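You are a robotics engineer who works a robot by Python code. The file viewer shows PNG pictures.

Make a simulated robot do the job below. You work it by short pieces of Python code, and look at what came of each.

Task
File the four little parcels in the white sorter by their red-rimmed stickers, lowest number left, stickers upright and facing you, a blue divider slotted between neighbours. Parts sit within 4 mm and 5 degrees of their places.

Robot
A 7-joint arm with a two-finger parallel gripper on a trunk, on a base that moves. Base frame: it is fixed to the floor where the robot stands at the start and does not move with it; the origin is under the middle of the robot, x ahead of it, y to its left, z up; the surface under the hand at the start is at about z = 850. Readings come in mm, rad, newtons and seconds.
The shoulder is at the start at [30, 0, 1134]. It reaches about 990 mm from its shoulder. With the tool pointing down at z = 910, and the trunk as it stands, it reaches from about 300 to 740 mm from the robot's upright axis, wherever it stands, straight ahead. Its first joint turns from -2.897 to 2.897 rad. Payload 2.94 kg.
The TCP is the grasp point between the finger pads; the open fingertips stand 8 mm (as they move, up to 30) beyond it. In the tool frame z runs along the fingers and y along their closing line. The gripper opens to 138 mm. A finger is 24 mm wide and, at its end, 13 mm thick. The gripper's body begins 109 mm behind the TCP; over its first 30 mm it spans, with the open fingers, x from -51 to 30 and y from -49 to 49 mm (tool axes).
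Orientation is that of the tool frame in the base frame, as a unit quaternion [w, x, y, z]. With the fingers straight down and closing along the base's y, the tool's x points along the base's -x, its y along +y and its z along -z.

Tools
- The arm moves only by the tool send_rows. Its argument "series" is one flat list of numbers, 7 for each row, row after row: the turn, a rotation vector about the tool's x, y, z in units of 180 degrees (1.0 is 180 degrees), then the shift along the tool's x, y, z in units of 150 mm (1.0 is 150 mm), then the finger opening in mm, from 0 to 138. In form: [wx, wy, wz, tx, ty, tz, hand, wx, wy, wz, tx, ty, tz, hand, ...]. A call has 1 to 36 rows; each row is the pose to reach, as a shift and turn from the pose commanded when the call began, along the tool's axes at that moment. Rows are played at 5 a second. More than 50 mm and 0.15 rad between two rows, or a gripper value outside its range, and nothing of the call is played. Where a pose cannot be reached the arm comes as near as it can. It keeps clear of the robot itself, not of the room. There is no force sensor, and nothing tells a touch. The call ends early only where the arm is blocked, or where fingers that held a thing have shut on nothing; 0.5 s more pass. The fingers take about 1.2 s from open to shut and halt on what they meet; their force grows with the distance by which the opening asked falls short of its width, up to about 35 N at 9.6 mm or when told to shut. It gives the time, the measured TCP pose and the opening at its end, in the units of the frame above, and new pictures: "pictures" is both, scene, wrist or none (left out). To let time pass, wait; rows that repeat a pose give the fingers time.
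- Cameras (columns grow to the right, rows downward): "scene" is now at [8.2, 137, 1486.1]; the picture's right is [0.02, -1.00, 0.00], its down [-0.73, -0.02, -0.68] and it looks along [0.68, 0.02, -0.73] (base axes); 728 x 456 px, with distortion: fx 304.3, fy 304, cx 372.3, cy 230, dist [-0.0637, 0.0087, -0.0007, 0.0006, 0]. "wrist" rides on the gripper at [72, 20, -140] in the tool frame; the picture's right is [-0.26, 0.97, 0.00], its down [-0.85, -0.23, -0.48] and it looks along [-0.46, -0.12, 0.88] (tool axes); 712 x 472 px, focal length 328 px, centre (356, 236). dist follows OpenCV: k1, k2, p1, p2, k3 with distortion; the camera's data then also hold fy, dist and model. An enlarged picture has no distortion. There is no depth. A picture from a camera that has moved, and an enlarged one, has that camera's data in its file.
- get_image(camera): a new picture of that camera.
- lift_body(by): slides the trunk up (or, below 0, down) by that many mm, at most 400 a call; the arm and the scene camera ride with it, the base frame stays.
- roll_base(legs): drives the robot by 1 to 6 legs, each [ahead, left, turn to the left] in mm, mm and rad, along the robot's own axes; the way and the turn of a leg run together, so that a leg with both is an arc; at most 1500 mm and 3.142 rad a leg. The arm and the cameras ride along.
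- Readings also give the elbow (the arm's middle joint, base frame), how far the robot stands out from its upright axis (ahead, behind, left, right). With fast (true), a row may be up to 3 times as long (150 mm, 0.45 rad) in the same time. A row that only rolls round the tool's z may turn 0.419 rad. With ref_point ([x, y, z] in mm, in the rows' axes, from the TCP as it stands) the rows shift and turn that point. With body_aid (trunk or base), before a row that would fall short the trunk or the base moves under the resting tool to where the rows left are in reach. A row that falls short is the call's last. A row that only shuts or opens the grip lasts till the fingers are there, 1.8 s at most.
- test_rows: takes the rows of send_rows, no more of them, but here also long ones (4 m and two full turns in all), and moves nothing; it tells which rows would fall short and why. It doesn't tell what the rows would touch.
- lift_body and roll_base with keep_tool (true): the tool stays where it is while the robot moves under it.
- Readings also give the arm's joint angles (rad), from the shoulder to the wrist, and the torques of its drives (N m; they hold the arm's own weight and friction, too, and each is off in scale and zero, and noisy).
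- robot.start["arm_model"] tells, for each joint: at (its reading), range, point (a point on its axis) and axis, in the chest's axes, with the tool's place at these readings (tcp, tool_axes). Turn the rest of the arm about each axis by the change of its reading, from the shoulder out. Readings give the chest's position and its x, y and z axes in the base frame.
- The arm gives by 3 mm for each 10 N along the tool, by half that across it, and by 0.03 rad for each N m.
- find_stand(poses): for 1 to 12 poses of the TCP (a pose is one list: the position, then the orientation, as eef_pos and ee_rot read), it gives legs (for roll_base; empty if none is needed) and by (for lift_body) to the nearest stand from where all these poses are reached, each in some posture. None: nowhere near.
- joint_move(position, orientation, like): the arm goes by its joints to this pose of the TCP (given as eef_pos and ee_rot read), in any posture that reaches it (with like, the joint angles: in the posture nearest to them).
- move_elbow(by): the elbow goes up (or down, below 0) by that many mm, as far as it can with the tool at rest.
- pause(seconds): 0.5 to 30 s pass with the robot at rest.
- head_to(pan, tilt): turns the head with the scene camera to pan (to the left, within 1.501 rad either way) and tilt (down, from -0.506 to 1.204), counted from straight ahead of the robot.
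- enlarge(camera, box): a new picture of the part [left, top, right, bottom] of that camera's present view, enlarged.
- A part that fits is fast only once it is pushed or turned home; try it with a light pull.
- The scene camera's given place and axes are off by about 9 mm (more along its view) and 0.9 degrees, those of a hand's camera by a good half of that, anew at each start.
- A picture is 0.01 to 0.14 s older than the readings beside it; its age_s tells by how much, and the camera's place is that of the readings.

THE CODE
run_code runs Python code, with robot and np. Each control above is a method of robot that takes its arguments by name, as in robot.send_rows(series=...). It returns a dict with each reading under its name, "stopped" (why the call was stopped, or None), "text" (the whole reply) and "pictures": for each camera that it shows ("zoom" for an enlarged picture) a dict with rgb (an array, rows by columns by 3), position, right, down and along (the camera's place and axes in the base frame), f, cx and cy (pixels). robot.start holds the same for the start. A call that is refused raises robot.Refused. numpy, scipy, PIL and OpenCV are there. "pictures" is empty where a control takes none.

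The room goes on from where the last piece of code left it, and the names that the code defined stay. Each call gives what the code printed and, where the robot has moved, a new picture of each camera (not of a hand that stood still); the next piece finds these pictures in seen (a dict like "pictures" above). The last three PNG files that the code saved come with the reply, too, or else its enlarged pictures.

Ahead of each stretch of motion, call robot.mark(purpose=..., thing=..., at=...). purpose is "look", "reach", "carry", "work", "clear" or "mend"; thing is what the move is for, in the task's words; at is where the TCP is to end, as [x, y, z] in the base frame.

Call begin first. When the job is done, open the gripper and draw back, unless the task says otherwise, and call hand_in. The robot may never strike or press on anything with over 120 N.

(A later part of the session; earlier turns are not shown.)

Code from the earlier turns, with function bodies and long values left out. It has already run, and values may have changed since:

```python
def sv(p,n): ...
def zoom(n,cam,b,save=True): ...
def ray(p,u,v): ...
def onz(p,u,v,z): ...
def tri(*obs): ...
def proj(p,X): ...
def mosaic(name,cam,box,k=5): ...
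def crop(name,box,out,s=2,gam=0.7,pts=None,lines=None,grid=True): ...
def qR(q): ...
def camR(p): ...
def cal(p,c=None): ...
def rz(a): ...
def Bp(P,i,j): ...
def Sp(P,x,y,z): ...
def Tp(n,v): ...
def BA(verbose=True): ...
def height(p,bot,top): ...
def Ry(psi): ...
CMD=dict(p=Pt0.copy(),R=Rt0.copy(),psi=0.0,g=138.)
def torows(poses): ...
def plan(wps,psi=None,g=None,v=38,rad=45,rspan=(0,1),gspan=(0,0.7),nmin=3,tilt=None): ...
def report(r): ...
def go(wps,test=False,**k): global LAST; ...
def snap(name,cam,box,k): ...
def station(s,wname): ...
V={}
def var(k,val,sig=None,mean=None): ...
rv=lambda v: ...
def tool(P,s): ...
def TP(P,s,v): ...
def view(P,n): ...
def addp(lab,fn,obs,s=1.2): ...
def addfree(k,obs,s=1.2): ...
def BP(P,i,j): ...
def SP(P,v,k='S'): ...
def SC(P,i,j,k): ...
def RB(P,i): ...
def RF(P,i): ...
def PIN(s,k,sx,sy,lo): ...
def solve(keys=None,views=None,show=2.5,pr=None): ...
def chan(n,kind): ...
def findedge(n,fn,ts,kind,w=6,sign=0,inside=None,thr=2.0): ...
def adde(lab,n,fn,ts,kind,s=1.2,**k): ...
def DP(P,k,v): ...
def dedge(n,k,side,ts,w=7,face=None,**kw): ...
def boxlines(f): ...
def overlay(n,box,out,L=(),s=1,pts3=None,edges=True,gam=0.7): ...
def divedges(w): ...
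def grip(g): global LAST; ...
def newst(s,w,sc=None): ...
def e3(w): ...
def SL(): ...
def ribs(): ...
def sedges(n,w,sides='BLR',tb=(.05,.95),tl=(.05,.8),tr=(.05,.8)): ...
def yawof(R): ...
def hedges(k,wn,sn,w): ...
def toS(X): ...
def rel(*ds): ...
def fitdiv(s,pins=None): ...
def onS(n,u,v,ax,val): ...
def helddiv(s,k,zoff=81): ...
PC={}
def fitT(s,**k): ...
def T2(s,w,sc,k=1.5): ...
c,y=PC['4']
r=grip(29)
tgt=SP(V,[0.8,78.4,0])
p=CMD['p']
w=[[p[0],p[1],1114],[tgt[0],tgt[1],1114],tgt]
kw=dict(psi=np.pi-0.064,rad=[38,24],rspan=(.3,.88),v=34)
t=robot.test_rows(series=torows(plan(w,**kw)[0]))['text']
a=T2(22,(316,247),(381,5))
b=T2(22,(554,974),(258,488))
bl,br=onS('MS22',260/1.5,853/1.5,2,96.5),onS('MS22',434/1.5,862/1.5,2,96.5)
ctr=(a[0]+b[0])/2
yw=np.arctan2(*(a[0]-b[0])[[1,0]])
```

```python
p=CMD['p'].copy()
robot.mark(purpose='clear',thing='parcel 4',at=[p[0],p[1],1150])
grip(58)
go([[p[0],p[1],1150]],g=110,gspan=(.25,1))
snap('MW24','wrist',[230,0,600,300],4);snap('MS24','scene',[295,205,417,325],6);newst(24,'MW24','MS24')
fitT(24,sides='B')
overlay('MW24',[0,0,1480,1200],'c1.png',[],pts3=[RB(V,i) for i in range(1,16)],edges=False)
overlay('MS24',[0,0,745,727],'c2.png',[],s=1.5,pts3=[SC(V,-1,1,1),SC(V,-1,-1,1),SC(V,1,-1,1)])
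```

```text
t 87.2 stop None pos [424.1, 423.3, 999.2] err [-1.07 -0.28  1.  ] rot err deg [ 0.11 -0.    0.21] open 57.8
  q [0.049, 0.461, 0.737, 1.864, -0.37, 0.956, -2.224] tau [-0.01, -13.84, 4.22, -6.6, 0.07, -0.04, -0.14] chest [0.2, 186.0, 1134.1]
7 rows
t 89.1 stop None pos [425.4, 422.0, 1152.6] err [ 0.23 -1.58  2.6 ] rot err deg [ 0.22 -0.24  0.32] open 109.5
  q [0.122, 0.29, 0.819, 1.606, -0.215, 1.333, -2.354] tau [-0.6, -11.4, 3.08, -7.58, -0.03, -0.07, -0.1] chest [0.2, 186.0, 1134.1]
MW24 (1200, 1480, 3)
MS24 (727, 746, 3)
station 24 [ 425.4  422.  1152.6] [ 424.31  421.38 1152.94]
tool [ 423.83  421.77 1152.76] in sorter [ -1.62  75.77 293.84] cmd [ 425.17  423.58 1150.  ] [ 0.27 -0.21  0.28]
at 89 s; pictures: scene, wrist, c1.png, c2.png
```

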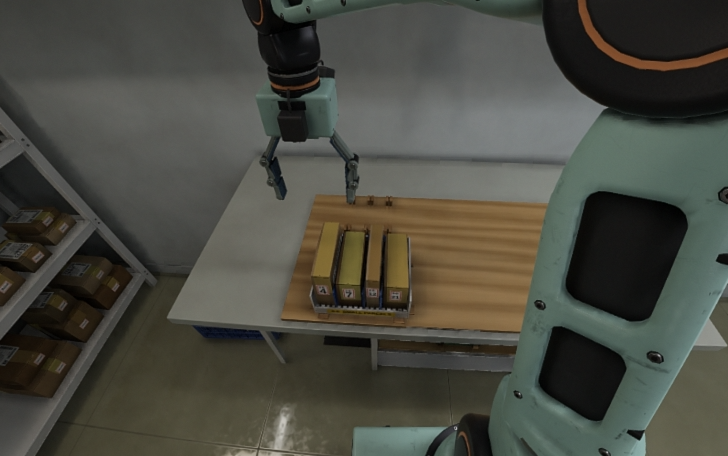

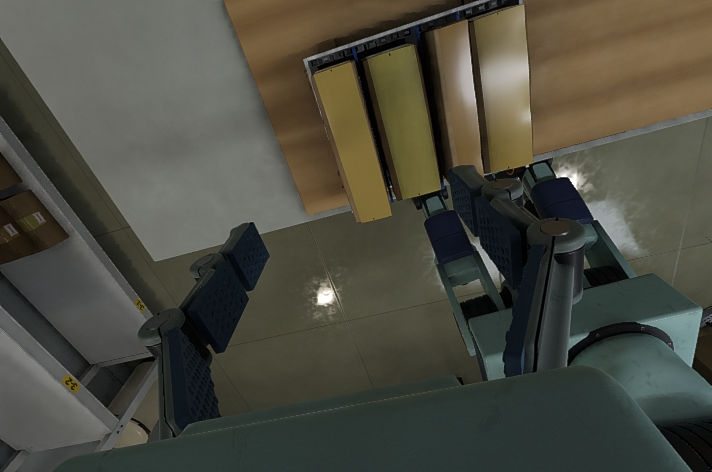

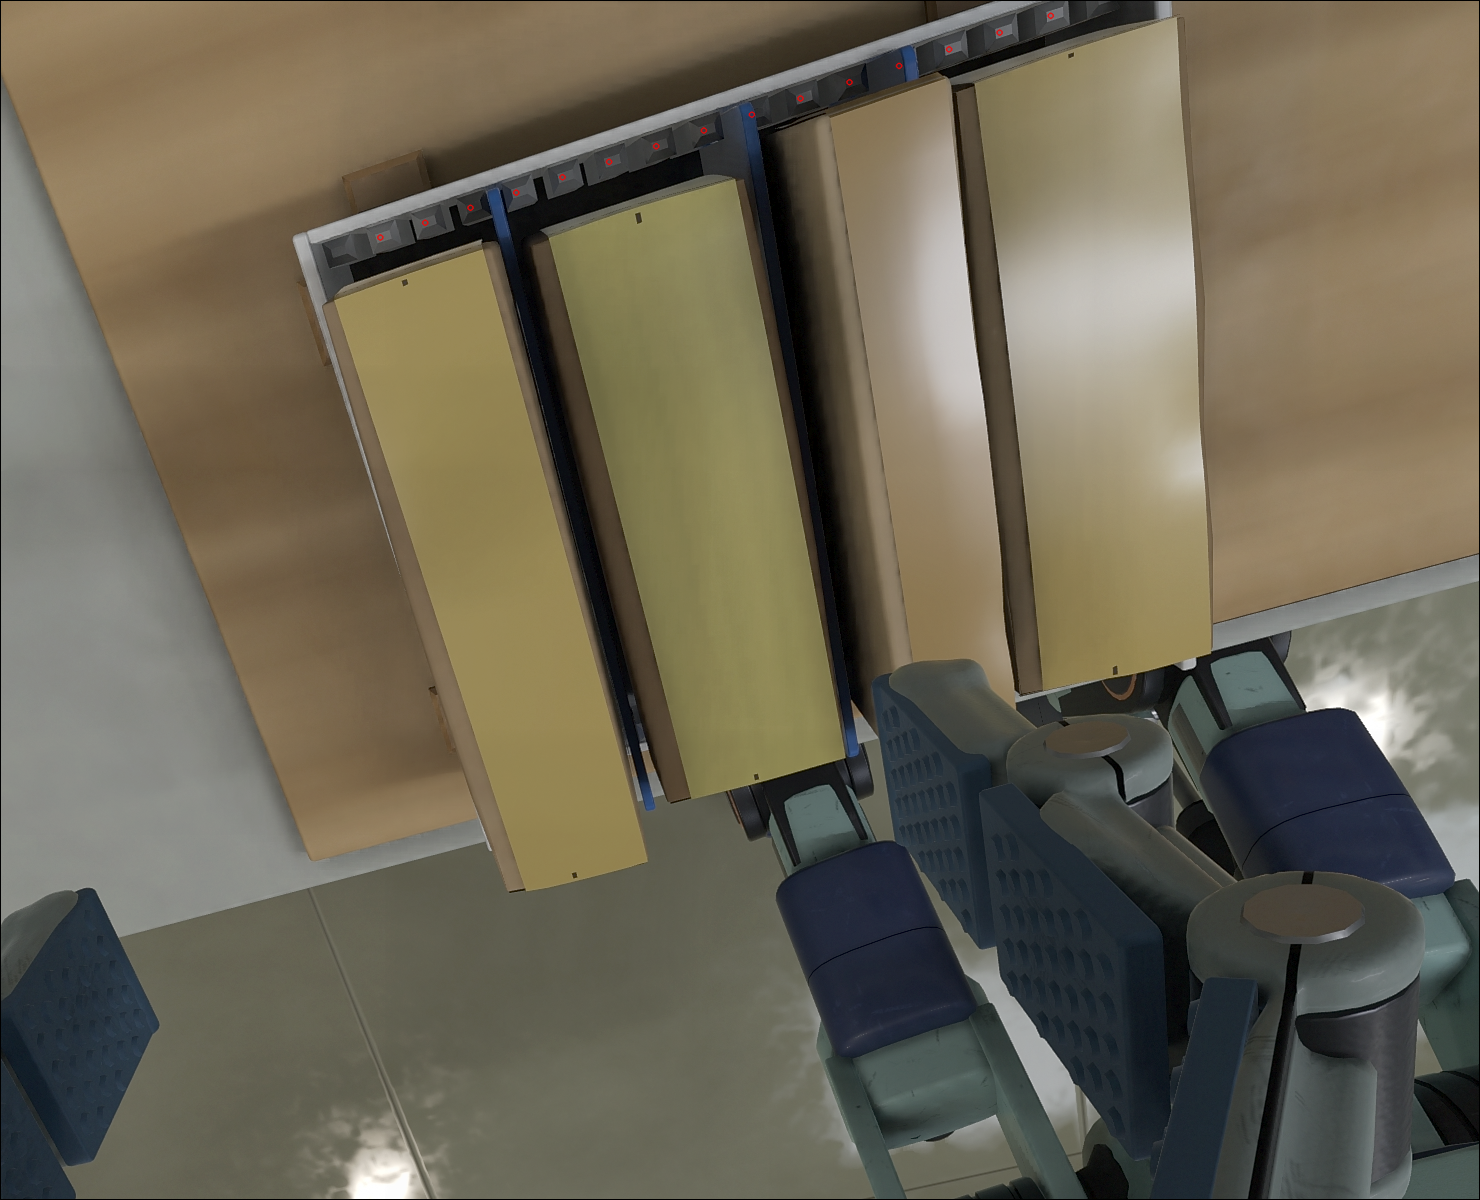

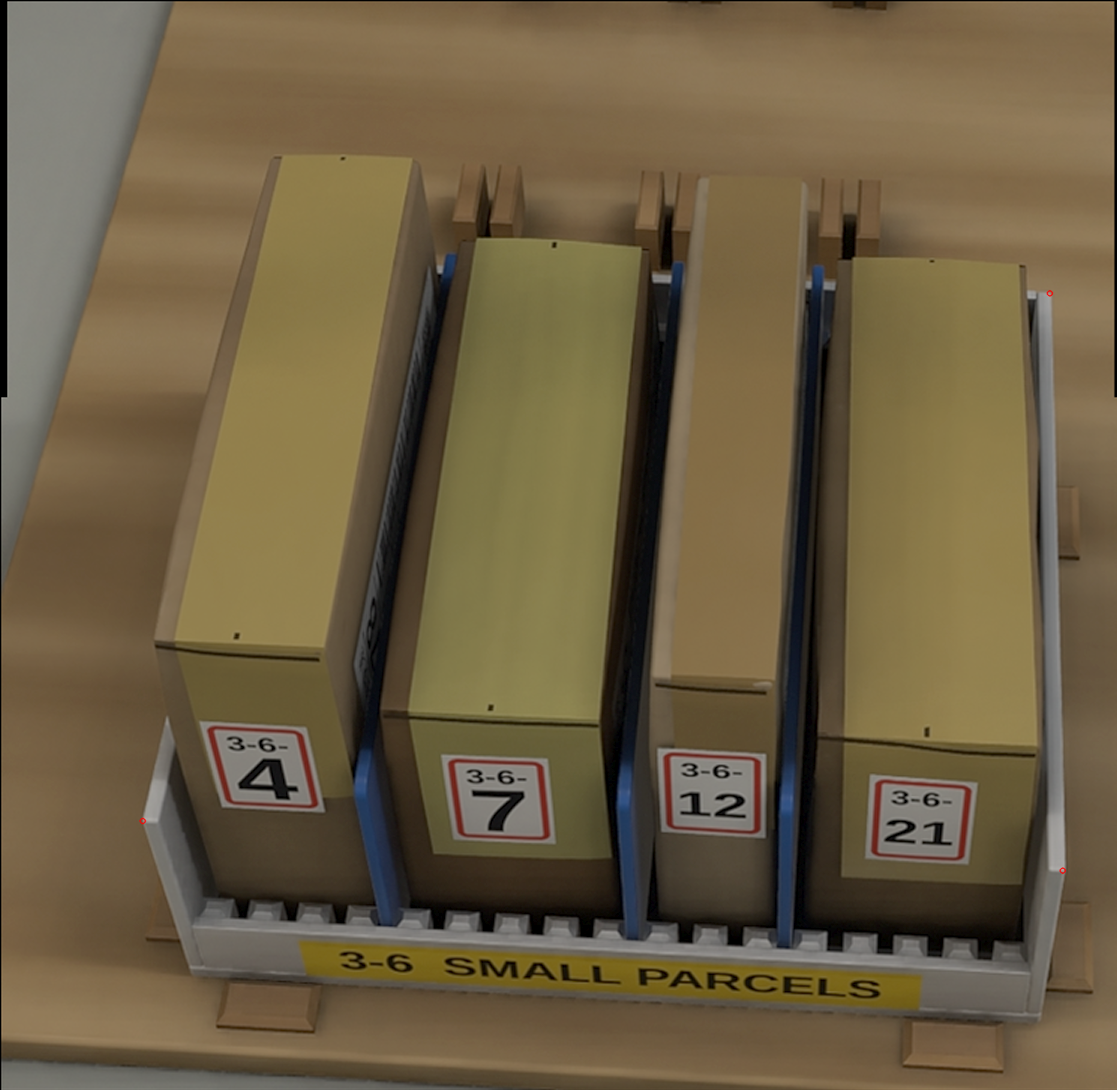

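```python
addp('Sfl',lambda P:SC(P,1,1,1),[('MW24',291,237)],1.5);addp('Snr',lambda P:SC(P,-1,-1,1),[('MW24',1197,668)],2);addp('Snl',lambda P:SC(P,-1,1,1),[('MW24',487,850)],2)
for i,(u,v) in {1:(384,237),5:(566,177),13:(1004,32)}.items(): addp('rb',lambda P,i=i:RB(P,i),[('MW24',u,v)],1.5)
solve(['T24'],views=['MW24'],pr=[])
for k,f,n in[('4',((405,283),(342,158)),((574,875),(236,636))),('7',((638,218),(554,245)),((756,777),(490,708))),('21',((1071,56),(932,261)),((1115,670),(927,732)))]:
    a,b=T2(24,*f)[0],T2(24,*n)[0];print(k,'centre',(a+b)/2,'yaw deg',round(np.degrees(np.arctan2(*(a-b)[[1,0]])),2),'raised by',round(a[2]-toS(V[k+'df'])[2],1),round(b[2]-toS(V[k+'dn'])[2],1))
print('12 far tape',T2(24,(828,117),(709,177)),T2(24,(948,79),(800,178)),'near',onS('MS24',654/1.5,681/1.5,2,127),onS('MS24',779/1.5,686/1.5,2,127))
print('div4',T2(24,(493,193),(450,257)),T2(24,(649,807),(362,790)))
print('div9',T2(24,(746,107),(678,263)),T2(24,(853,754),(624,808)))
print('div12',T2(24,(909,50),(818,268)),onS('MS24',786/1.5,817/1.5,0,-80.5))
```

```text
Snl MW24 [2.71 2.21]
   rb MW24 [-48.77  14.56]
4 centre [ -1.82  76.75 133.23] yaw deg -0.25 raised by 5.9 4.3
7 centre [ -1.92  24.54 106.48] yaw deg 0.13 raised by 4.6 4.3
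21 centre [  0.98 -71.91 102.13] yaw deg 0.3 raised by 3.9 3.8
12 far tape (array([ 74.11, -14.53, 126.88]), [0.4, 0.4]) (array([ 73.73, -37.8 , 128.38]), [0.0, 0.0]) near [-75.16 -13.14 127.  ] [-74.82 -39.94 127.  ]
div4 (array([80.69, 54.7 , 85.18]), [0.1, 0.1]) (array([-80.57,  54.03,  84.58]), [0.4, 0.4])
div9 (array([81.18, -5.58, 85.98]), [0.2, 0.2]) (array([-81.03,  -5.5 ,  83.68]), [0.2, 0.2])
div12 (array([ 81.74, -42.62,  85.78]), [0.2, 0.2]) [-80.5  -42.13  82.68]
at 89 s; pictures: none, as the robot has not moved
```

Request:
hand_in()

```text
Handed in.
```

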